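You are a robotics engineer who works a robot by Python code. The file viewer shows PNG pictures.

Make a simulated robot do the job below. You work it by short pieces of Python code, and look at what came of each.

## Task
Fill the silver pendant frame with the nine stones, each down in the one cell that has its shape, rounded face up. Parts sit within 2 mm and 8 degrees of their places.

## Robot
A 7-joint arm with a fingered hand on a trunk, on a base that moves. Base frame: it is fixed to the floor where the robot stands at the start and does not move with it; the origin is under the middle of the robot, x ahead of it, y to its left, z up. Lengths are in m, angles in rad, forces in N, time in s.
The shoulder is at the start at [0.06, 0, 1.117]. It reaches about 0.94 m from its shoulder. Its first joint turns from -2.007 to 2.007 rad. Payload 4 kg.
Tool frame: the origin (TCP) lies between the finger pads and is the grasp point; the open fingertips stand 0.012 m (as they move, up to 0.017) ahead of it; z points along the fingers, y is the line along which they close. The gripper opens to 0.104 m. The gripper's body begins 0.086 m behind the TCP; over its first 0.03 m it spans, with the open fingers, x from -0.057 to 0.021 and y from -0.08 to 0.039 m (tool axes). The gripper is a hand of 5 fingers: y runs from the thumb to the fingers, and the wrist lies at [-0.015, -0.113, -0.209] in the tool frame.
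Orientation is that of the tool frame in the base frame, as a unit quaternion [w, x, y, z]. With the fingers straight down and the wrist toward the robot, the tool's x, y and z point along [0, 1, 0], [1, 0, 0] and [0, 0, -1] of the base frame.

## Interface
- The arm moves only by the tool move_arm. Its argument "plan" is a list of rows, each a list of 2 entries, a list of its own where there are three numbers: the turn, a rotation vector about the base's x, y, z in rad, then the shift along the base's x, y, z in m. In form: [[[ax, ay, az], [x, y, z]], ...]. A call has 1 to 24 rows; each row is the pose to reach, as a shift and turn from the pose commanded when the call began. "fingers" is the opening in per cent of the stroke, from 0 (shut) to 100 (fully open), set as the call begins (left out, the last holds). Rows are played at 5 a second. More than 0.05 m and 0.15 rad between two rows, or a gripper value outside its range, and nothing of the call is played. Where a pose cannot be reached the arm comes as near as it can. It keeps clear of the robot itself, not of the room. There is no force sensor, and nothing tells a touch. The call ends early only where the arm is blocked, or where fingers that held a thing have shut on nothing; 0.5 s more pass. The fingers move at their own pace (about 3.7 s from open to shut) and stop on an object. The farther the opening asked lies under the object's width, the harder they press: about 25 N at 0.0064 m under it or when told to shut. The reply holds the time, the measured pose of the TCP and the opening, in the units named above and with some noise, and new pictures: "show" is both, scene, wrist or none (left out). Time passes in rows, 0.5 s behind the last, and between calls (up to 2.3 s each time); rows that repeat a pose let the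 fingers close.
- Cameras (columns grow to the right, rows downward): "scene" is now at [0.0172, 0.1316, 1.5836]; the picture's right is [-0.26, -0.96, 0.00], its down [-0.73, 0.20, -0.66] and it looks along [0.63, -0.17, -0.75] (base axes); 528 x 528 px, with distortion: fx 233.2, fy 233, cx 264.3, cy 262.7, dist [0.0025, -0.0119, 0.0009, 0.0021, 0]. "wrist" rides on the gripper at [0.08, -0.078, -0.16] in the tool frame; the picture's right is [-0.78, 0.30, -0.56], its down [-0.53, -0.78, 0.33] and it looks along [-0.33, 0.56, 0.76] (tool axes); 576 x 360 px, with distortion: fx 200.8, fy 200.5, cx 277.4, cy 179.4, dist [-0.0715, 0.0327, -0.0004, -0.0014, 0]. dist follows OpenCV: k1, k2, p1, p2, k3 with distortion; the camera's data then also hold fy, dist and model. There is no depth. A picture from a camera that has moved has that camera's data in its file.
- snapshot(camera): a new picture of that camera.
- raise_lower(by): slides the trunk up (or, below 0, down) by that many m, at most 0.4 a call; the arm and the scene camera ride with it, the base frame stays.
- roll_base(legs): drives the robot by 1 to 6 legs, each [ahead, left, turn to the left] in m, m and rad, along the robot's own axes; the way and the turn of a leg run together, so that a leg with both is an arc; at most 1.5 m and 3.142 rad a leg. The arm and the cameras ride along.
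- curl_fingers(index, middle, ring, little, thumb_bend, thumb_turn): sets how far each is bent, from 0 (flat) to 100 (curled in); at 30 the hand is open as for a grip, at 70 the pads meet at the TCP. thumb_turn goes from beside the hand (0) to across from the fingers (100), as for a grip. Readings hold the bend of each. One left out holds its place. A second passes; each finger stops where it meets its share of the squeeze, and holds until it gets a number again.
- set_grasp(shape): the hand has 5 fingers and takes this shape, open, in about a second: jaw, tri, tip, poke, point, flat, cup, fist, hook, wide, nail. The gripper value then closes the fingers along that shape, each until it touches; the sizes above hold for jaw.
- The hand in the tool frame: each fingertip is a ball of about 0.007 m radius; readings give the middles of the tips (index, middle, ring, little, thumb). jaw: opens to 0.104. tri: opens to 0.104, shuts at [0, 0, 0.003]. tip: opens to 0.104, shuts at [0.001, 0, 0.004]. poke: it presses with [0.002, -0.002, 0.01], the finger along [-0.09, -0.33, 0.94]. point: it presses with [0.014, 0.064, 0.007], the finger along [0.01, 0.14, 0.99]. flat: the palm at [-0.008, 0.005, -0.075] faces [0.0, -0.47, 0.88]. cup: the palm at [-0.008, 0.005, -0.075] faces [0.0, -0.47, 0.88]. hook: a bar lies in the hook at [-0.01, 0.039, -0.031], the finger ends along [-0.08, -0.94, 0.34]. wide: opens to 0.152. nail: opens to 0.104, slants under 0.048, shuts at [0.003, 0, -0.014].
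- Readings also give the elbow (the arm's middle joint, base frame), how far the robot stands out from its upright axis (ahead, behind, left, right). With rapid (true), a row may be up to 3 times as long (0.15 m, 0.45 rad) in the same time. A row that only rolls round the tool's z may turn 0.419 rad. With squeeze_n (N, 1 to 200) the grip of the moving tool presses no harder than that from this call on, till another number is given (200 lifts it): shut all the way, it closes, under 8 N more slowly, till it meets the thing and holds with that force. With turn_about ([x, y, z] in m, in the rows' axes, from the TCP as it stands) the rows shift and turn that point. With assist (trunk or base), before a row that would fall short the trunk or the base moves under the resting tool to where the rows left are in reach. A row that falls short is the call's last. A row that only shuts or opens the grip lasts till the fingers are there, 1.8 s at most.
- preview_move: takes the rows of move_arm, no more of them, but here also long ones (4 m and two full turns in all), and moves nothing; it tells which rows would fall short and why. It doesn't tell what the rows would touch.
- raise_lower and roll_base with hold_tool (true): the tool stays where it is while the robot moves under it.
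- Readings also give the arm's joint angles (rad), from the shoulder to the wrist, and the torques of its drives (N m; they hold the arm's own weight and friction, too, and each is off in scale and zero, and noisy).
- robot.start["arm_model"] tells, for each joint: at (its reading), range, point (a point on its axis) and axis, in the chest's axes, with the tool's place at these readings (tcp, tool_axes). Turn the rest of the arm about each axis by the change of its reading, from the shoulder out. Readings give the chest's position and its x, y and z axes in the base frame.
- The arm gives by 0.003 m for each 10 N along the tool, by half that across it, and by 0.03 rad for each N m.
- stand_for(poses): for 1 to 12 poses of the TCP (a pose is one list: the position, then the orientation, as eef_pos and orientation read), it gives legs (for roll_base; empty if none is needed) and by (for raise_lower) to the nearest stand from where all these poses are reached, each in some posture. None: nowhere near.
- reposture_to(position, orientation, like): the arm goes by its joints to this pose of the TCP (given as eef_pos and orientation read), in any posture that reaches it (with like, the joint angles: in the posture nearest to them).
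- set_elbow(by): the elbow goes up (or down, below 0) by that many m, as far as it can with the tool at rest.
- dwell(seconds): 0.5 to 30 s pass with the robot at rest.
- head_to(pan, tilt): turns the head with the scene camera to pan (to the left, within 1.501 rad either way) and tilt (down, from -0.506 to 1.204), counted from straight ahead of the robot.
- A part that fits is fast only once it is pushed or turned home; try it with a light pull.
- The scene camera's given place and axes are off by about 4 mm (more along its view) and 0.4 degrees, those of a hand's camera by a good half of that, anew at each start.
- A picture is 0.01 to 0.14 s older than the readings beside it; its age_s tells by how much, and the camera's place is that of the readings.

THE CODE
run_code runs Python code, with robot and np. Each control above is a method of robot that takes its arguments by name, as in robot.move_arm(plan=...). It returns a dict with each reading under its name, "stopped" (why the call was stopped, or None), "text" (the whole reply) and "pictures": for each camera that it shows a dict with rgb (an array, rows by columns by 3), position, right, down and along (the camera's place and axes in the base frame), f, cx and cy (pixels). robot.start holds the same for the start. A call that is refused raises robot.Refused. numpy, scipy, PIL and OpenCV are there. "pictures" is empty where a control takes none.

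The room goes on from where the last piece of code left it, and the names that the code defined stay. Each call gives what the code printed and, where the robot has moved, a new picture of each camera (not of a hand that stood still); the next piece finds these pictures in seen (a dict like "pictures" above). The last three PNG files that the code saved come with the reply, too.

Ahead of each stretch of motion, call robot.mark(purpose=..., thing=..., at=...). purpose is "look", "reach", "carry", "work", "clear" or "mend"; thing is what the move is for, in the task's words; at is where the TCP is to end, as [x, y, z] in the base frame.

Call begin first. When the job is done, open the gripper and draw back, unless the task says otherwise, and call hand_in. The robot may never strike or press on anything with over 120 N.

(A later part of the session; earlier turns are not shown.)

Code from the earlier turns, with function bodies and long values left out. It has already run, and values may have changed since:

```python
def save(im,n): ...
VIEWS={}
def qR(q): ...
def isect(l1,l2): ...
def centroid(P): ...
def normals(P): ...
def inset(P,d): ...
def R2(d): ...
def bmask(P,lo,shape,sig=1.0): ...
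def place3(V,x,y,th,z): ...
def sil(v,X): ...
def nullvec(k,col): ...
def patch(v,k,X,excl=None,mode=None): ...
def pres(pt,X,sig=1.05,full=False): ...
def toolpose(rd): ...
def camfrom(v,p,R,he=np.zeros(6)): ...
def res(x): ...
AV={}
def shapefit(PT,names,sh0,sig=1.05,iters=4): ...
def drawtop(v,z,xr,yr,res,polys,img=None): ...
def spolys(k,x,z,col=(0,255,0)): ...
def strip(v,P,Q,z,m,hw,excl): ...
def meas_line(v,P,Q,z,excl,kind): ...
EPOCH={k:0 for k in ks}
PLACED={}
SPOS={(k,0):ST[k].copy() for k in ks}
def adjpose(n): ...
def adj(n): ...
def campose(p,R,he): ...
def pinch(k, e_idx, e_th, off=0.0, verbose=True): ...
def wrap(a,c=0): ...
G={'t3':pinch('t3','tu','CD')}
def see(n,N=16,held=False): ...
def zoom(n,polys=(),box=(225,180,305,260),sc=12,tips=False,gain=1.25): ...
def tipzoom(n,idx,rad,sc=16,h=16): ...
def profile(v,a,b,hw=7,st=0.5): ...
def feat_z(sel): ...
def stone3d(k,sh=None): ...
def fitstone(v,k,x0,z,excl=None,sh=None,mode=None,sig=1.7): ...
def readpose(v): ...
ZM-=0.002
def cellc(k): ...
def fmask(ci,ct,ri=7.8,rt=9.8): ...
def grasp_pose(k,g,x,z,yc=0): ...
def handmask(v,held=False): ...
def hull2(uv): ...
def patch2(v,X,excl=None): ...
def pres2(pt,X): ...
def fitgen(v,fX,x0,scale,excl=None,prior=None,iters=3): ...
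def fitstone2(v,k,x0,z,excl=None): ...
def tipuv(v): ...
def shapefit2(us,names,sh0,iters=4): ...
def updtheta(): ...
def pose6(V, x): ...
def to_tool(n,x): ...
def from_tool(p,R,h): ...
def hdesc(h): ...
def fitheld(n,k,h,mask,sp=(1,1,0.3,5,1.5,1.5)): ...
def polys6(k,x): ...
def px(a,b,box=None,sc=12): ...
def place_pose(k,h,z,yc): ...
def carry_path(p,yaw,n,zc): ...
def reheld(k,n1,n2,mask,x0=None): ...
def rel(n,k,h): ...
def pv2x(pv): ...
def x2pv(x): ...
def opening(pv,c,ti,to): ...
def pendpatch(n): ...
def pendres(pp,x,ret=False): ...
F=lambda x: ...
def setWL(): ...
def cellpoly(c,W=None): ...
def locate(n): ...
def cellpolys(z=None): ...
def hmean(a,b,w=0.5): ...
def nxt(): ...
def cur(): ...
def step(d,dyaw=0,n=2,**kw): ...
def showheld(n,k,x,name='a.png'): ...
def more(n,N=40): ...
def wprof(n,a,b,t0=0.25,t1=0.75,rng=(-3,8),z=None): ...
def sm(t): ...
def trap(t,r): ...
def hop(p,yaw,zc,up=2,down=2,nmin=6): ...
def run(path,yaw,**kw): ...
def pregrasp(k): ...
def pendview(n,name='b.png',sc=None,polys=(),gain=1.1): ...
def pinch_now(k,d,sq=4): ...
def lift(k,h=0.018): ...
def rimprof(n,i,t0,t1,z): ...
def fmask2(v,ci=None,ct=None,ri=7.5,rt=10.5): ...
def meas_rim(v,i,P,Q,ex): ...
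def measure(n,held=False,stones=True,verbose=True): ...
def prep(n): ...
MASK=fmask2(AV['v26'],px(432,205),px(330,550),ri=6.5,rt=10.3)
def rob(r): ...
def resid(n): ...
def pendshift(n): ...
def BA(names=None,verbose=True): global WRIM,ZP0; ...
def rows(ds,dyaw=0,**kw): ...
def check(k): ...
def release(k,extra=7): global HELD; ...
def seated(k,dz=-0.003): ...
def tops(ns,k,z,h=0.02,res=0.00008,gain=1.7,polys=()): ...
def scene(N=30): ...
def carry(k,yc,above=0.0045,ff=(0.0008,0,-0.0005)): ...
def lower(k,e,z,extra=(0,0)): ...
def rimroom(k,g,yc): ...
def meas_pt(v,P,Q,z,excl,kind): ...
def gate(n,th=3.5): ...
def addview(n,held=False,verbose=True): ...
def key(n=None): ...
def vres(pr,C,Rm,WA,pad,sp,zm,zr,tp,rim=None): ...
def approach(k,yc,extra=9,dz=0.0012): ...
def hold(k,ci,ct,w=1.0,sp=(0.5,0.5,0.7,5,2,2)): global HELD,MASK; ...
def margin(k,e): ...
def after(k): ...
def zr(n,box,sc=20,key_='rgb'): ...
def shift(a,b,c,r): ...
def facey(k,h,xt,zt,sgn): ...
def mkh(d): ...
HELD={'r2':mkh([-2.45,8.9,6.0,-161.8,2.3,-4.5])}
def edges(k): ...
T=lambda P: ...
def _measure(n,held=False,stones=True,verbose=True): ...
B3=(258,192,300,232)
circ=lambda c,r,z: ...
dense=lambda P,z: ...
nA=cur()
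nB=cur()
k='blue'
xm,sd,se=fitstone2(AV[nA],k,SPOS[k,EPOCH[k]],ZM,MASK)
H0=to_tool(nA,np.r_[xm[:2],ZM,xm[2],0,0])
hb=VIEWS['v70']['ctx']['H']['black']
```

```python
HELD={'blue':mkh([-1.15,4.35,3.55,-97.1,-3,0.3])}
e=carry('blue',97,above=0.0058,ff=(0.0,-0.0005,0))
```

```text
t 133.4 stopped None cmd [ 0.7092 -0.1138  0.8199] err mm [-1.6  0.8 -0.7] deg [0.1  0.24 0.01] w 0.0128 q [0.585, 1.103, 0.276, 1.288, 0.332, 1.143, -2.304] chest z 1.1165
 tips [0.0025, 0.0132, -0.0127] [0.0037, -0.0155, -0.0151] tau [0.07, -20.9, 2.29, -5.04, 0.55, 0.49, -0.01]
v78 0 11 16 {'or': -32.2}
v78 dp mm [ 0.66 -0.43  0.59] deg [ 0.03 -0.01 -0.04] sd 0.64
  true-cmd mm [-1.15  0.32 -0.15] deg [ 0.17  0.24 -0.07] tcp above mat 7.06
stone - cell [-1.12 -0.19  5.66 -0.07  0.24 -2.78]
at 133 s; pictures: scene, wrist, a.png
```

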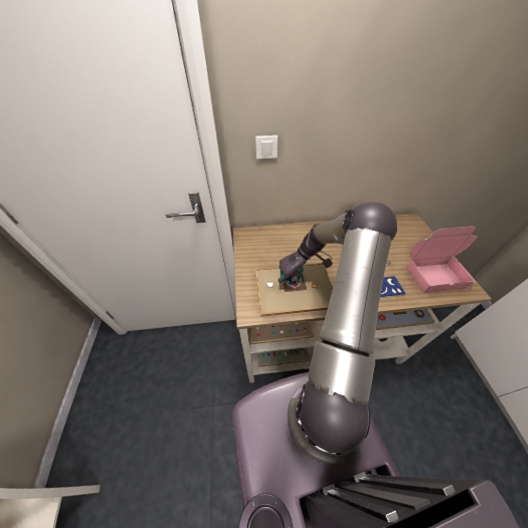

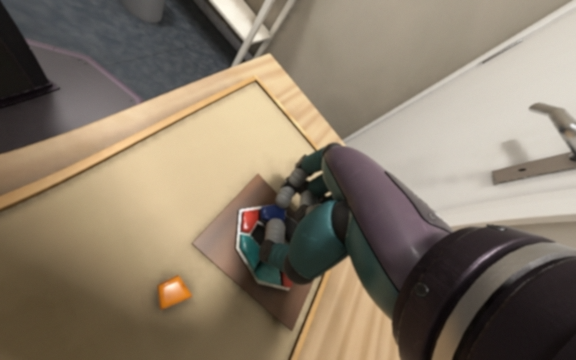

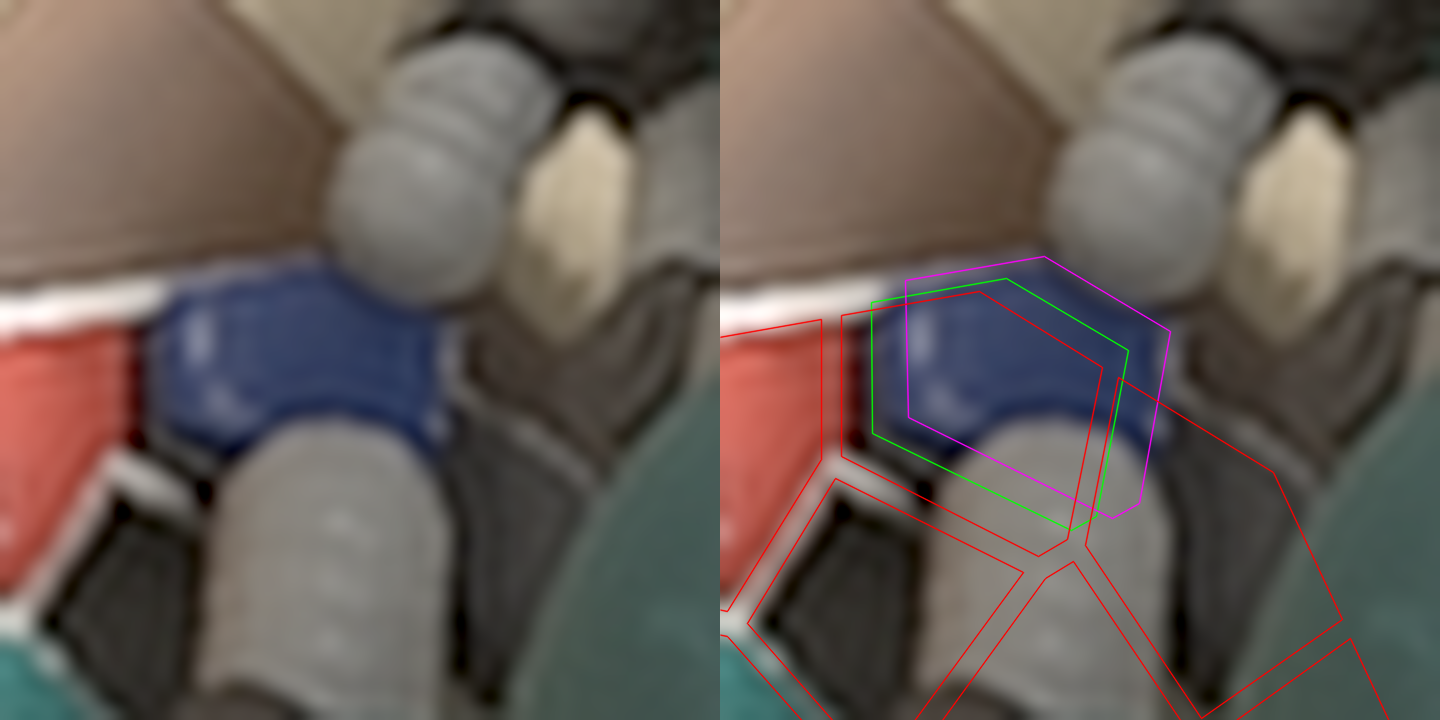

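```python
more(cur(),40);key();SPOS['white',0]=np.array([0.7193,-0.0345,172.])
for sp in ((0.7,0.7,1.0,5,3,3),(0.2,0.7,3,5,8,8)):h2,x2=fitheld(cur(),k,HELD[k],MASK,sp=sp);rel(cur(),k,h2)
x,e=rel(cur(),k,HELD[k])
save(np.hstack([zoom(n,box=B3,gain=1.8,sc=11) for n in ('v76','v77','v78')]),'a.png')
```

```text
HE [-0.35  1.57 -0.  ] [-0.02 -0.13  0.1 ] ZM 0.8127 ridge +4.97 pad 2.17 rim +2.25 w -1.33 rms 0.51
HE [-0.35  1.57 -0.  ] [-0.02 -0.13  0.1 ] ZM 0.8127 ridge +4.97 pad 2.17 rim +2.25 w -1.33 rms 0.51
v78 [-0.5 -0.3  0.1  2.4  1.2  0.2 -1.2 -0.5 -0.7  0.1  1.6  0.6  0.1  0.3 -0.2 -0.1 -0.   0.2  0.1  0.1  0.2  0.1  0.3  0.5  0.1 -0.3 -0.3 -0.7] h 7.05
v78 held [ -1.03   4.34   3.57 -95.42  -3.12  -0.25] sd 1.82 [0.11 0.15 0.24 0.61 0.87 0.82]
stone - cell [-1.14 -0.01  5.66  1.61  0.79 -2.83]
v78 held [ -1.01   4.34   3.41 -95.43  -3.72  -2.14] sd 1.83 [0.06 0.13 0.24 0.61 1.62 1.33]
stone - cell [-1.14  0.01  5.5   1.6   2.74 -3.19]
stone - cell [-1.14 -0.13  5.64 -0.06  0.23 -2.77]
at 133 s; pictures: a.png
```

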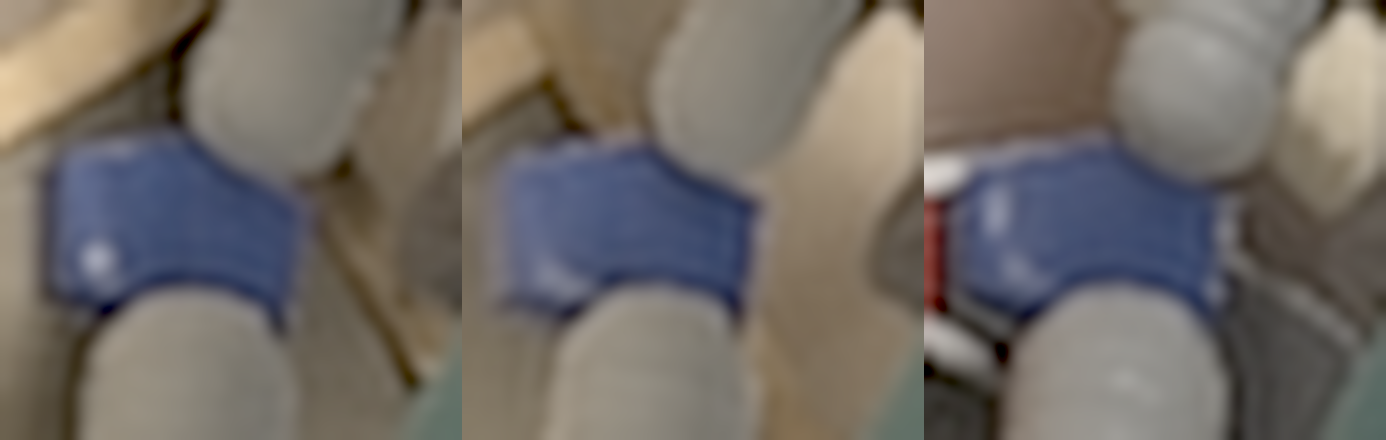

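```python
HELD[k]=mkh([-1.08,4.35,3.5,-96.6,-3.2,0])
d=np.array([0.75,0.1,-2.9]);rows([d*[0.8,0.8,0.3],d*[1,1,0.75],d,d],-0.4);e=check(k);print(margin(k,e+[0.3,0,0,0,0,0]))
```

```text
t 134.4 stopped None cmd [ 0.71   -0.1137  0.817 ] err mm [1.3 0.1 0.8] deg [0.1  0.24 0.3 ] w 0.0127 q [0.583, 1.114, 0.276, 1.278, 0.33, 1.143, -2.302] chest z 1.1165
 tips [0.0025, 0.0132, -0.0127] [0.0037, -0.0155, -0.0151] tau [0.13, -21.02, 2.26, -4.66, 0.58, 0.43, -0.02]
v79 0 10 17 {'or': -32.1}
v79 dp mm [-0.93  0.04 -0.54] deg [ 0.03  0.03 -0.03] sd 0.39
  true-cmd mm [-0.19 -0.18 -0.32] deg [0.17 0.19 0.24] tcp above mat 4.01
stone - cell [ 0.62 -0.52  2.56  0.33  0.56 -2.99]
1.0596706366980362
at 134 s; pictures: scene, wrist, a.png
```

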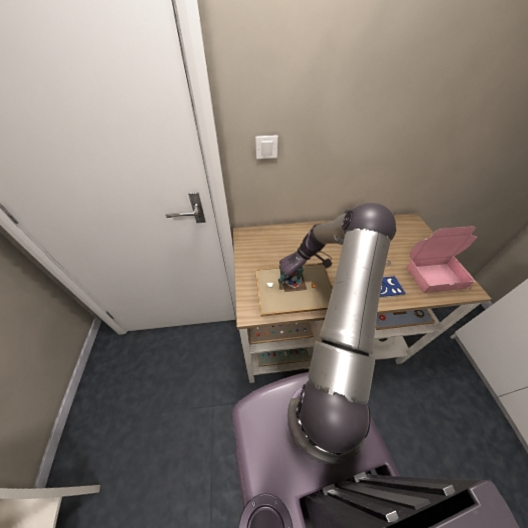

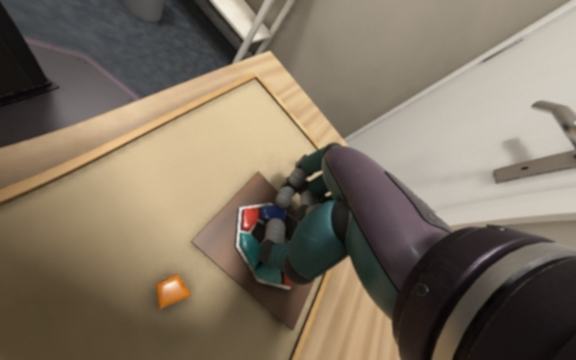

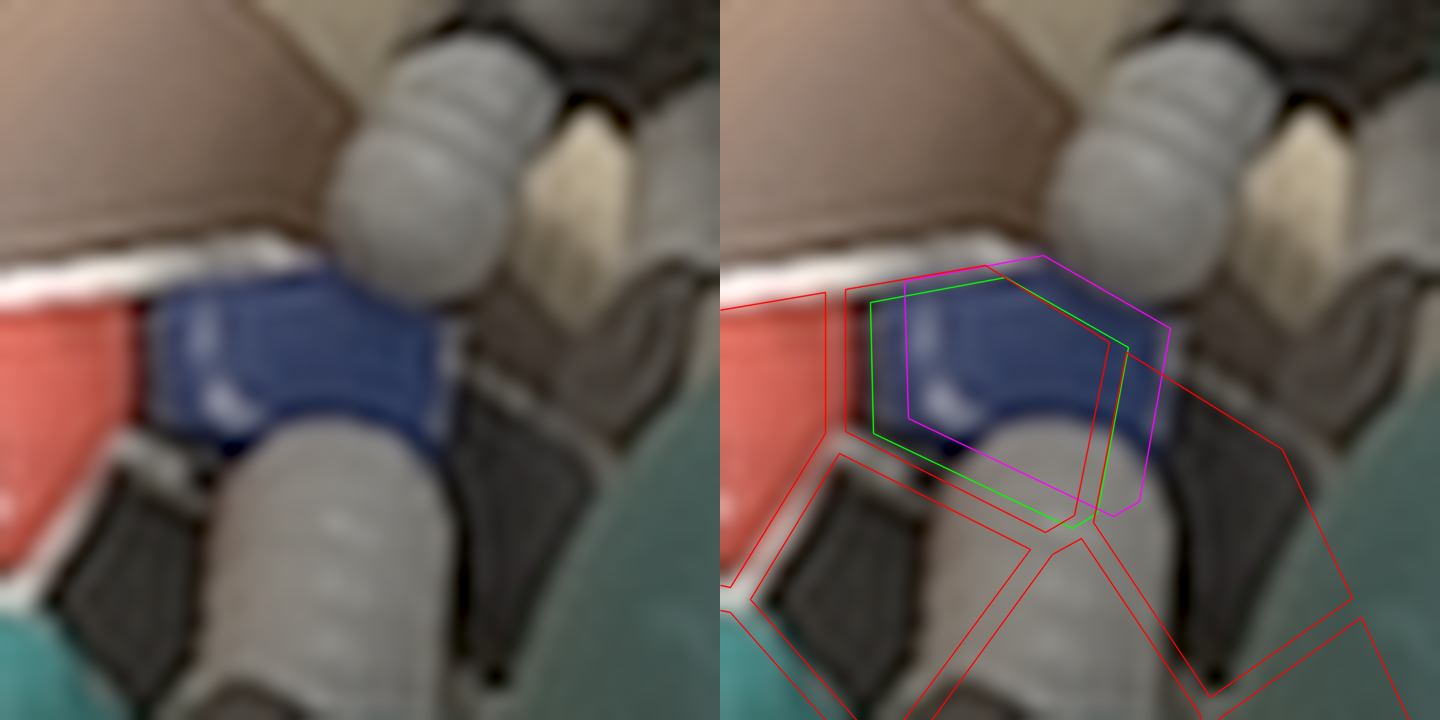

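```python
d=np.array([-0.5,0.35,-2.2]);rows([d*[1,1,0.15],d*[1,1,0.4],d*[1,1,0.8],d]);e=check(k);print(margin(k,e+[0.3,0,0,0,0,0]))
n=cur();print(n,'idx',shift('v79',n,px(418,200),7),'joint',shift('v79',n,px(530,45),7),'thumb',shift('v79',n,px(330,500),8),'stone',shift('v79',n,px(240,365),5))
```

```text
t 135.3 stopped None cmd [ 0.7095 -0.1133  0.8148] err mm [ 0.5  0.7 -0.5] deg [0.1  0.24 0.3 ] w 0.0127 q [0.583, 1.115, 0.276, 1.278, 0.33, 1.14, -2.304] chest z 1.1165
 tips [0.0025, 0.0132, -0.0127] [0.0037, -0.0155, -0.0151] tau [0.56, -21.16, 2.27, -4.8, 0.6, 0.55, -0.05]
v80 0 12 16 {'or': -31.9}
v80 dp mm [-0.06 -0.06  0.84] deg [ 0.03  0.03 -0.03] sd 0.56
  true-cmd mm [0.24 0.28 0.35] deg [0.16 0.21 0.28] tcp above mat 2.49
stone - cell [ 0.56  0.28  1.03  0.37  0.55 -2.97]
0.9487427714970804
v80 idx (array([0.02, 0.02]), np.float64(0.03)) joint (array([0.03, 0.01]), np.float64(0.03)) thumb (array([0.03, 0.02]), np.float64(0.05)) stone (array([-0.2 , -0.17]), np.float64(0.38))
at 135 s; pictures: scene, wrist, a.png
```

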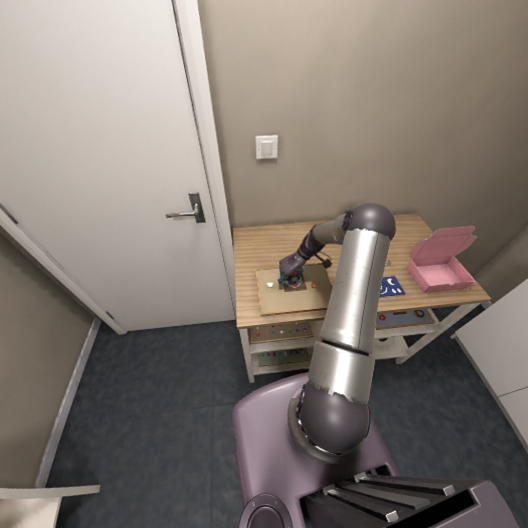

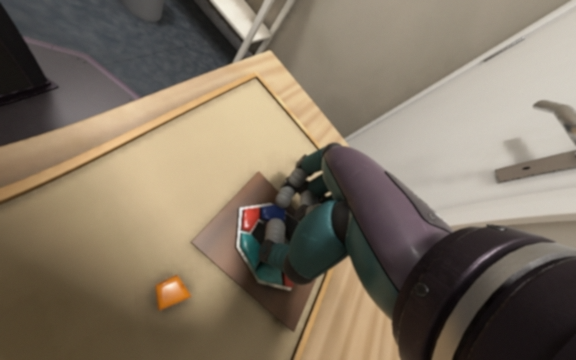

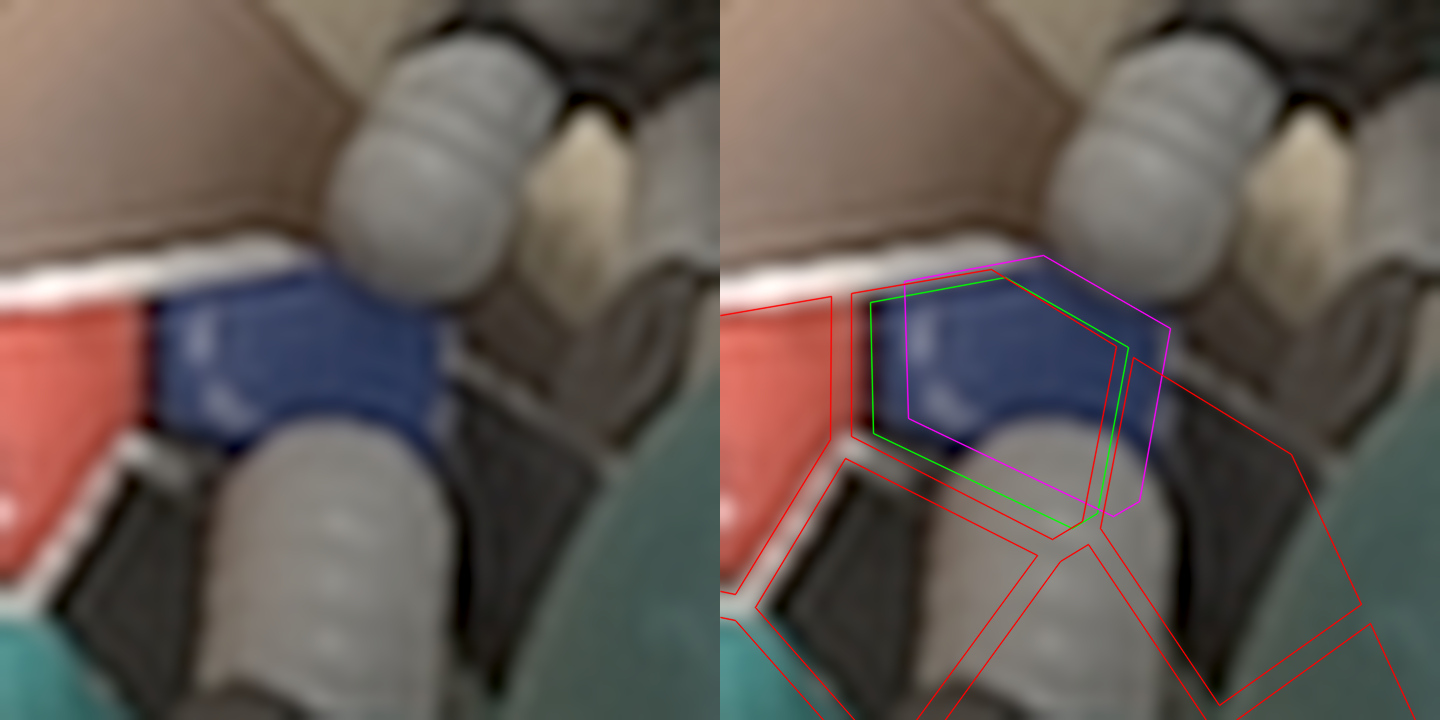

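```python
d=np.array([-0.55,-0.2,-1.3]);rows([d*[1,1,0.2],d*[1,1,0.6],d]);e=check(k);print(margin(k,e+[0.3,0,0,0,0,0]))
n=cur();print(n,'idx',shift('v79',n,px(418,200),7),'joint',shift('v79',n,px(530,45),7),'thumb',shift('v79',n,px(330,500),8),'stone',shift('v79',n,px(240,365),5))
```

```text
t 136.3 stopped None cmd [ 0.7089 -0.1135  0.8135] err mm [-0.3  0.3  0.4] deg [0.1  0.24 0.3 ] w 0.0127 q [0.585, 1.117, 0.276, 1.281, 0.33, 1.136, -2.306] chest z 1.1165
 tips [0.0025, 0.0132, -0.0127] [0.0037, -0.0155, -0.0151] tau [0.64, -20.93, 2.0, -4.91, 0.45, 0.61, -0.04]
v81 0 10 17 {'or': -32.2}
v81 dp mm [0.14 0.08 0.48] deg [ 0.05 -0.01  0.02] sd 0.55
  true-cmd mm [-0.34 -0.01  0.69] deg [0.17 0.22 0.24] tcp above mat 1.53
stone - cell [-0.57 -0.19  0.07  0.33  0.55 -2.96]
0.3629342856398014
v81 idx (array([0.03, 0.  ]), np.float64(0.03)) joint (array([-0.01, -0.03]), np.float64(0.03)) thumb (array([-0.01,  0.09]), np.float64(0.05)) stone (array([ 0.26, -0.15]), np.float64(0.2))
at 136 s; pictures: scene, wrist, a.png
```

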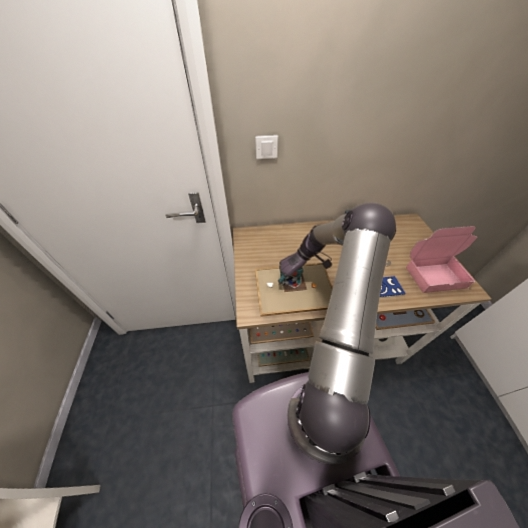

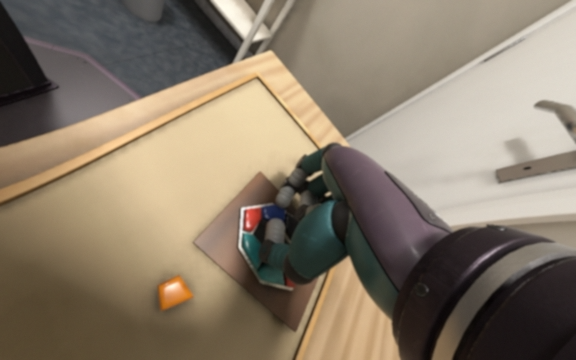

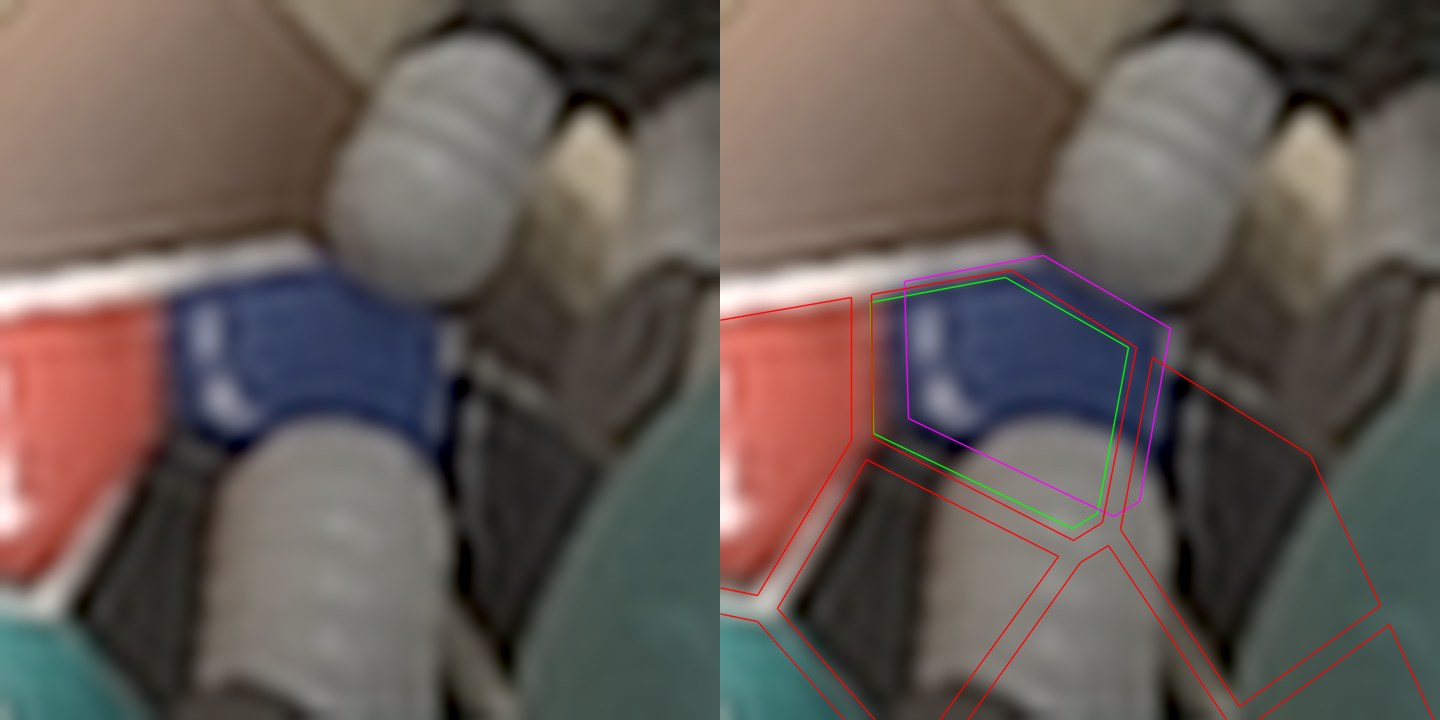

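```python
release('blue',extra=2.5);pendview(cur(),'b.png',polys=sum([seated(k,-0.002) for k in PLACED],[]),gain=1.5)
```

```text
t 137.6 stopped None cmd [ 0.7089 -0.1135  0.8135] err mm [-0.4 -0.1  0.2] deg [0.1  0.24 0.3 ] w 0.0198 q [0.585, 1.117, 0.276, 1.281, 0.33, 1.138, -2.306] chest z 1.1165
[0.002, 0.017, -0.0127] [0.0024, -0.018, -0.0146] [0.21, -21.64, 2.39, -4.63, 0.6, 0.59, 0.0]
v82 0 9 17 {'or': -32.2}
v82 dp mm [ 0.14 -0.02  0.47] deg [ 0.05 -0.03  0.01] sd 0.41
  true-cmd mm [-0.4  -0.51  0.48] deg [0.15 0.2  0.23] tcp above mat 1.31
at 138 s; pictures: scene, wrist, a.png, b.png
```

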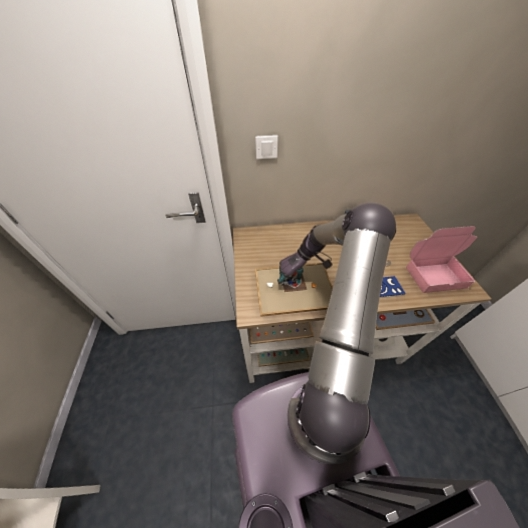

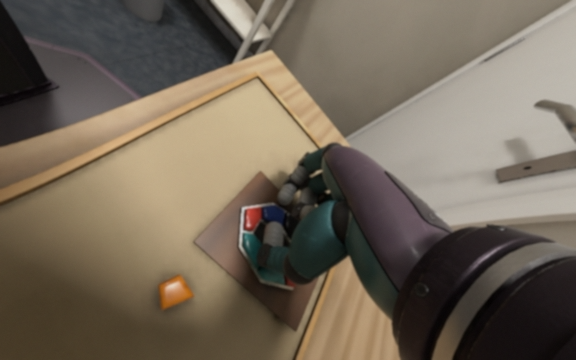

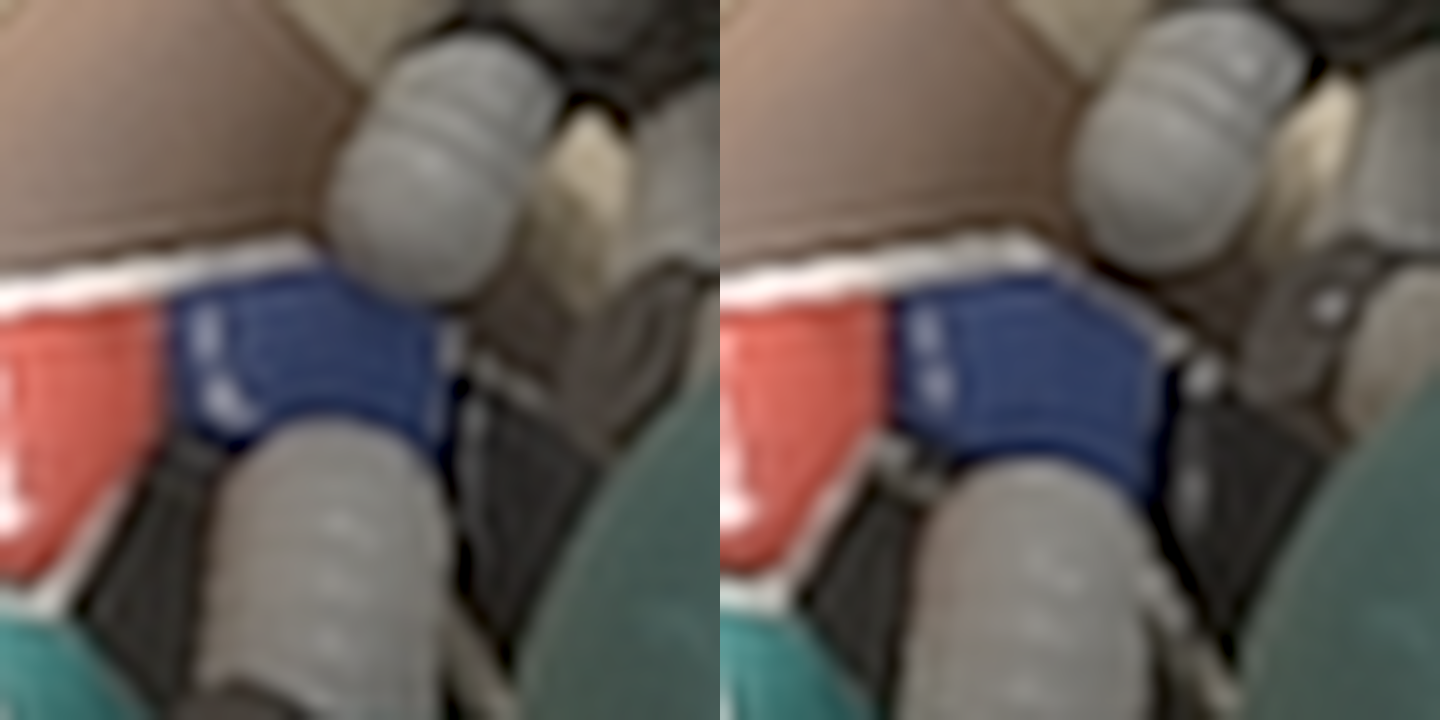

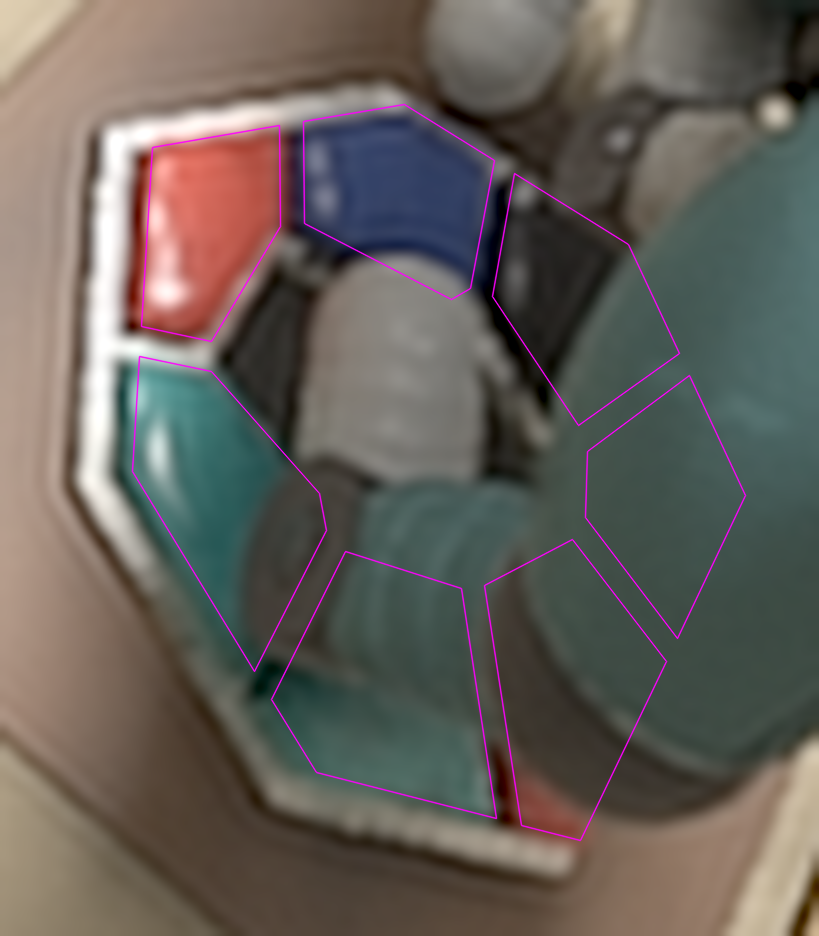

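```python
k='white';G[k]=pinch(k,'pr','wt');rimroom(k,G[k],147);print(SPOS[k,0])
d=approach(k,147,extra=8,dz=0.004)
```

```text
white width 18.2 overlap -5.8..6.4 t 0.0 wedge -28 axis -25.2
white yaw 147 index [(2, np.float64(125.1), 25), (3, np.float64(96.5), 65)]
white yaw 147 thumb [(0, np.float64(84.7), 25), (1, np.float64(571.7), 65)]
[  0.7193  -0.0345 172.    ]
t 140.8 stopped None cmd [ 0.7204 -0.0301  0.8091] err mm [1.  1.4 1.6] deg [0.   0.   0.03] w 0.0255 q [0.293, 1.229, 0.314, 1.054, -0.01, 1.464, -2.651] chest z 1.1177
 tips [0.0025, 0.0198, -0.0131] [0.0027, -0.0208, -0.0152] tau [0.48, -22.28, 2.12, -5.14, 0.37, 0.85, -0.04]
v83 4 11 13 {}
v83 dp mm [-0.79 -1.03 -1.06] deg [-0.03  0.12  0.04] sd 0.72
  true-cmd mm [ 0.28  0.08 -0.06] deg [-0.    0.16  0.07] tcp above mat -3.66
fit [  0.7185  -0.0345 173.4375] map [  0.7193  -0.0345 172.    ] sd 0.65
to go [-0.88 -0.08 -3.94] 0.0
at 141 s; pictures: scene, wrist, a.png
```

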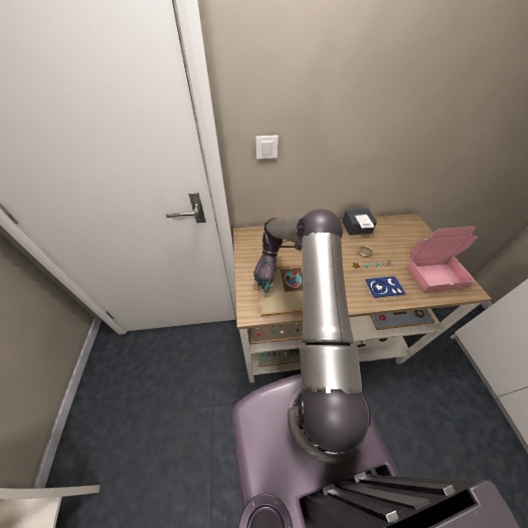

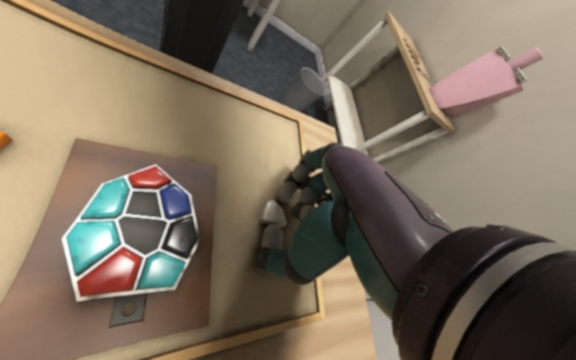

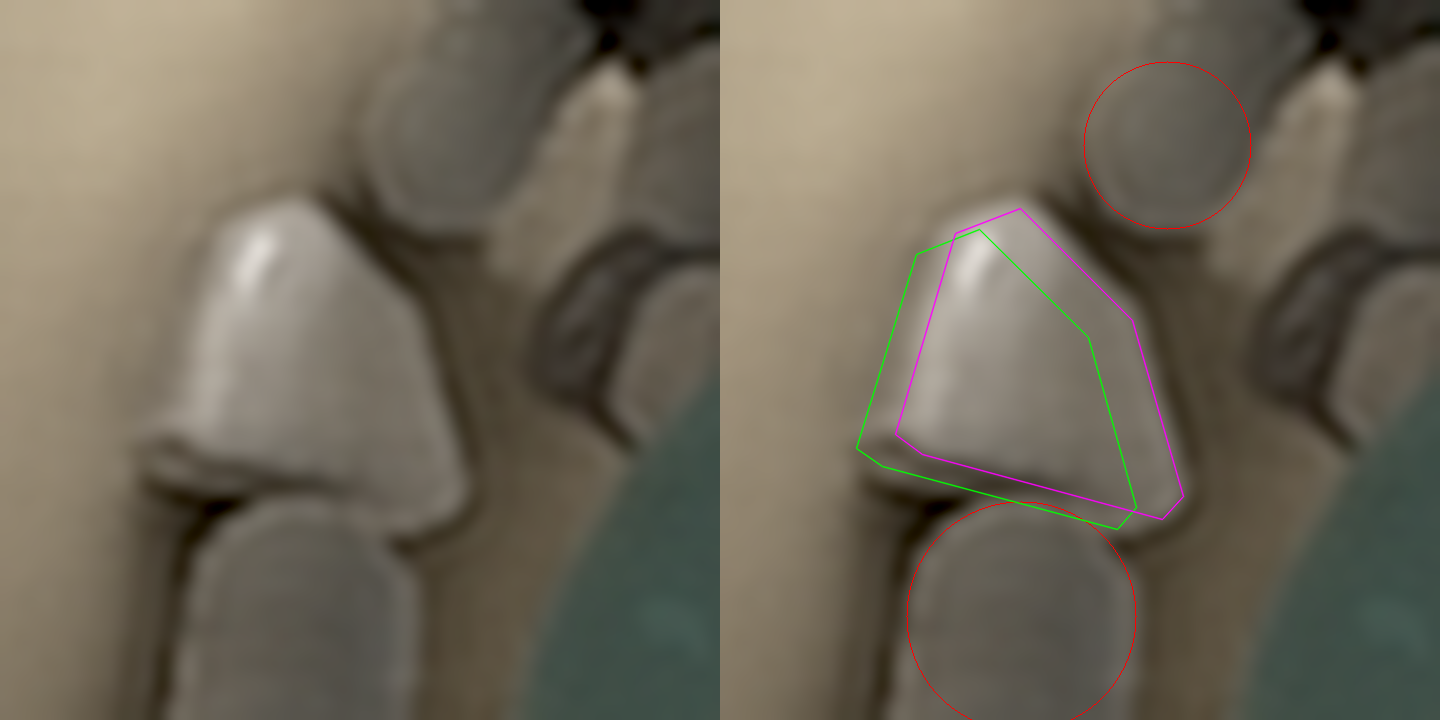

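```python
more(cur(),60);pendview(cur(),'a.png');pendview(cur(),'b.png',polys=cellpolys()+sum([seated(k,-0.002) for k in PLACED],[]))
```

```text
at 141 s; pictures: a.png, b.png
```

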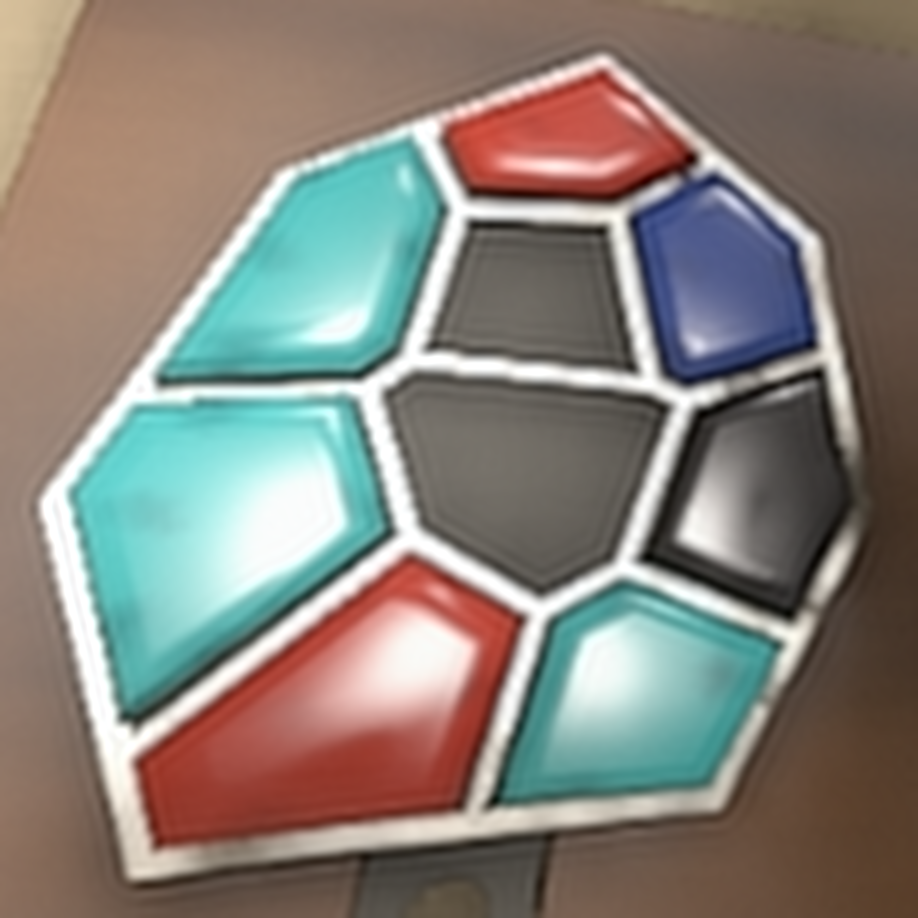

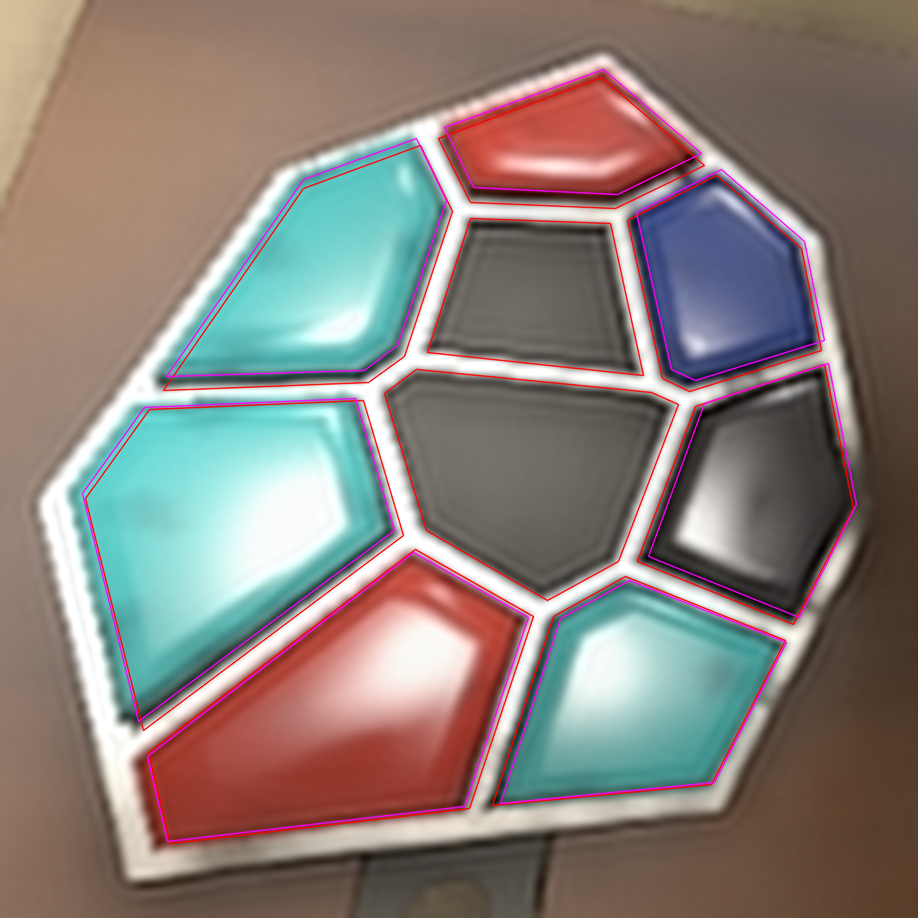

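```python
pinch_now('white',np.array([-0.4,0.0,-1.4]),sq=4);nA=cur();more(nA,50)
```

```text
t 141.3 stopped None cmd [ 0.72   -0.0301  0.8077] err mm [-0.2  1.5  0. ] deg [0.1  0.05 0.03] w 0.0255 q [0.293, 1.23, 0.314, 1.058, -0.01, 1.459, -2.651] chest z 1.1177
 tips [0.0025, 0.0198, -0.0131] [0.0027, -0.0208, -0.0152] tau [-0.14, -22.24, 2.18, -4.65, 0.42, 0.67, 0.04]
t 142.8 stopped None cmd [ 0.72   -0.0301  0.8077] err mm [-0.1  1.7  0.5] deg [0.   0.   0.03] w 0.0117 q [0.293, 1.229, 0.314, 1.058, -0.01, 1.459, -2.651] chest z 1.1177
 tips [0.0027, 0.0132, -0.0127] [0.0023, -0.0163, -0.0141] tau [0.04, -22.05, 1.89, -4.45, 0.37, 0.72, -0.01]
v84 4 10 12 {}
v84 dp mm [ 0.18 -0.61 -0.32] deg [-0.02  0.09  0.04] sd 0.56
  true-cmd mm [0.01 0.51 0.17] deg [-0.03  0.17  0.01] tcp above mat -4.83
at 143 s; pictures: scene, wrist, a.png
```

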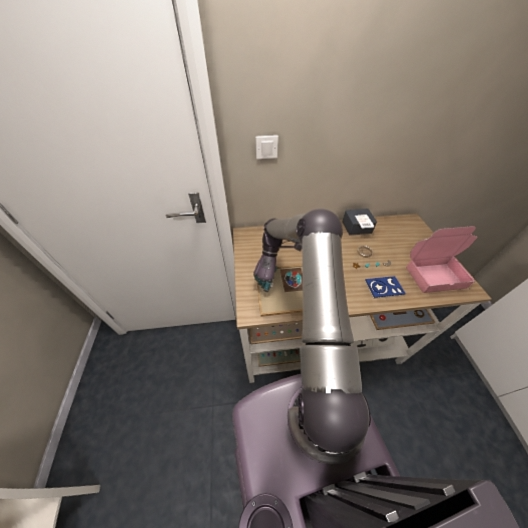

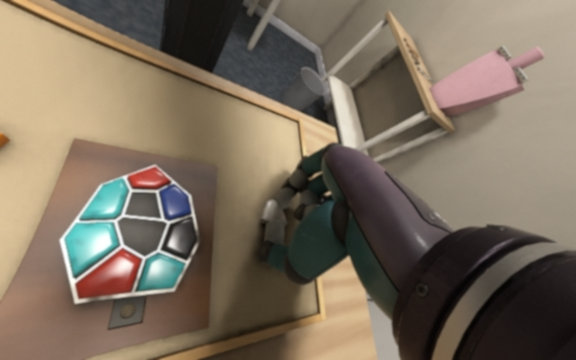

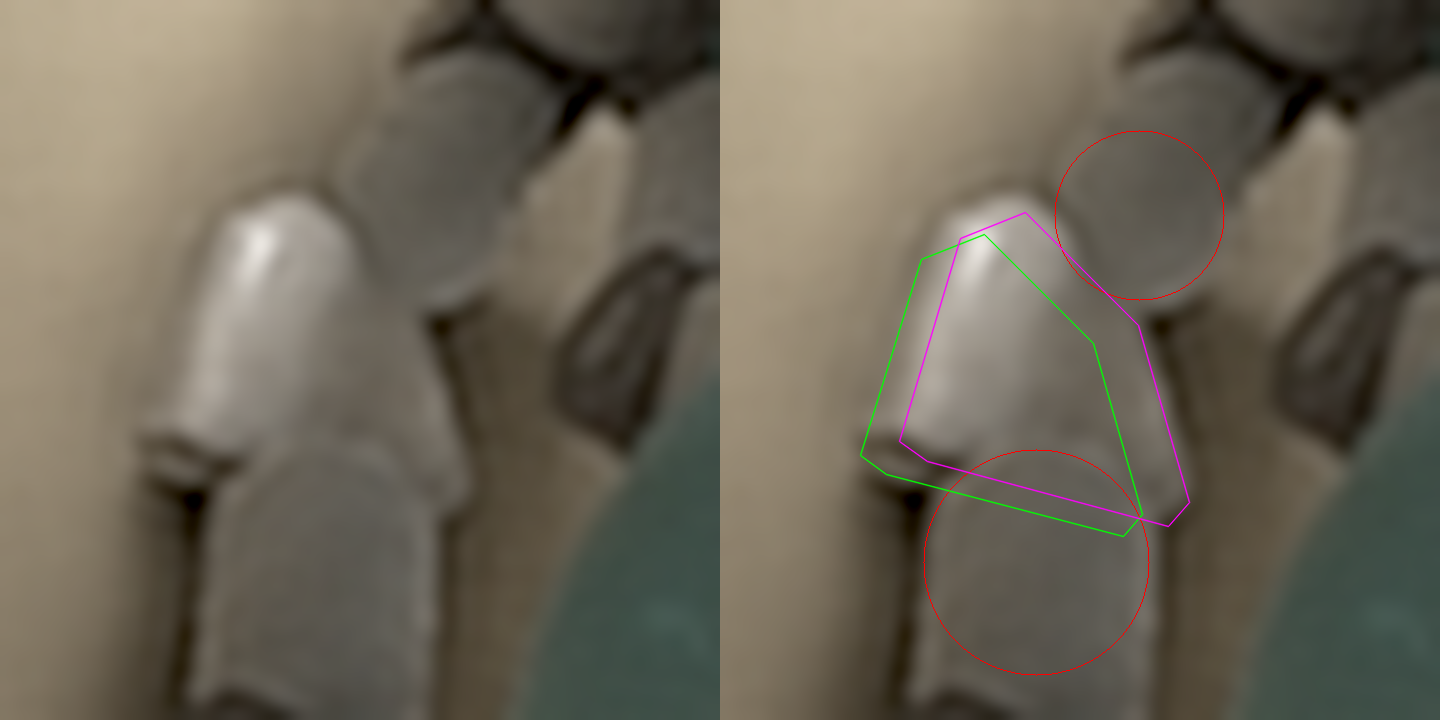

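```python
lift('white',h=0.018);nB=cur();more(nB,60);hold('white',(420,215),(322,555),sp=(0.7,0.7,1.0,5,3,3))
```

```text
t 144.3 stopped None cmd [ 0.72   -0.0301  0.8257] err mm [-0.1  1.8  0.8] deg [0.   0.   0.03] w 0.0116 q [0.297, 1.19, 0.323, 1.075, -0.007, 1.48, -2.642] chest z 1.1177
 tips [0.0027, 0.0132, -0.0127] [0.0023, -0.0163, -0.0141] tau [0.43, -23.03, 2.32, -4.6, 0.45, 0.77, -0.06]
v85 4 12 15 {}
v85 dp mm [ 0.11 -0.47  0.18] deg [-0.04  0.1   0.02] sd 0.61
  true-cmd mm [-0.32  0.86  0.88] deg [-0.02  0.14  0.04] tcp above mat 13.88
before [-2.07  4.54  4.83 25.2  -0.11  0.13]
on mat [-0.97  5.56  4.82 27.59 -0.11  0.13] sd 0.72
v85 held [-0.96  6.17  4.24 22.38  0.38 -1.01] sd 0.68 [0.15 0.19 0.27 1.02 0.92 0.92]
at 144 s; pictures: scene, wrist, a.png, b.png
```

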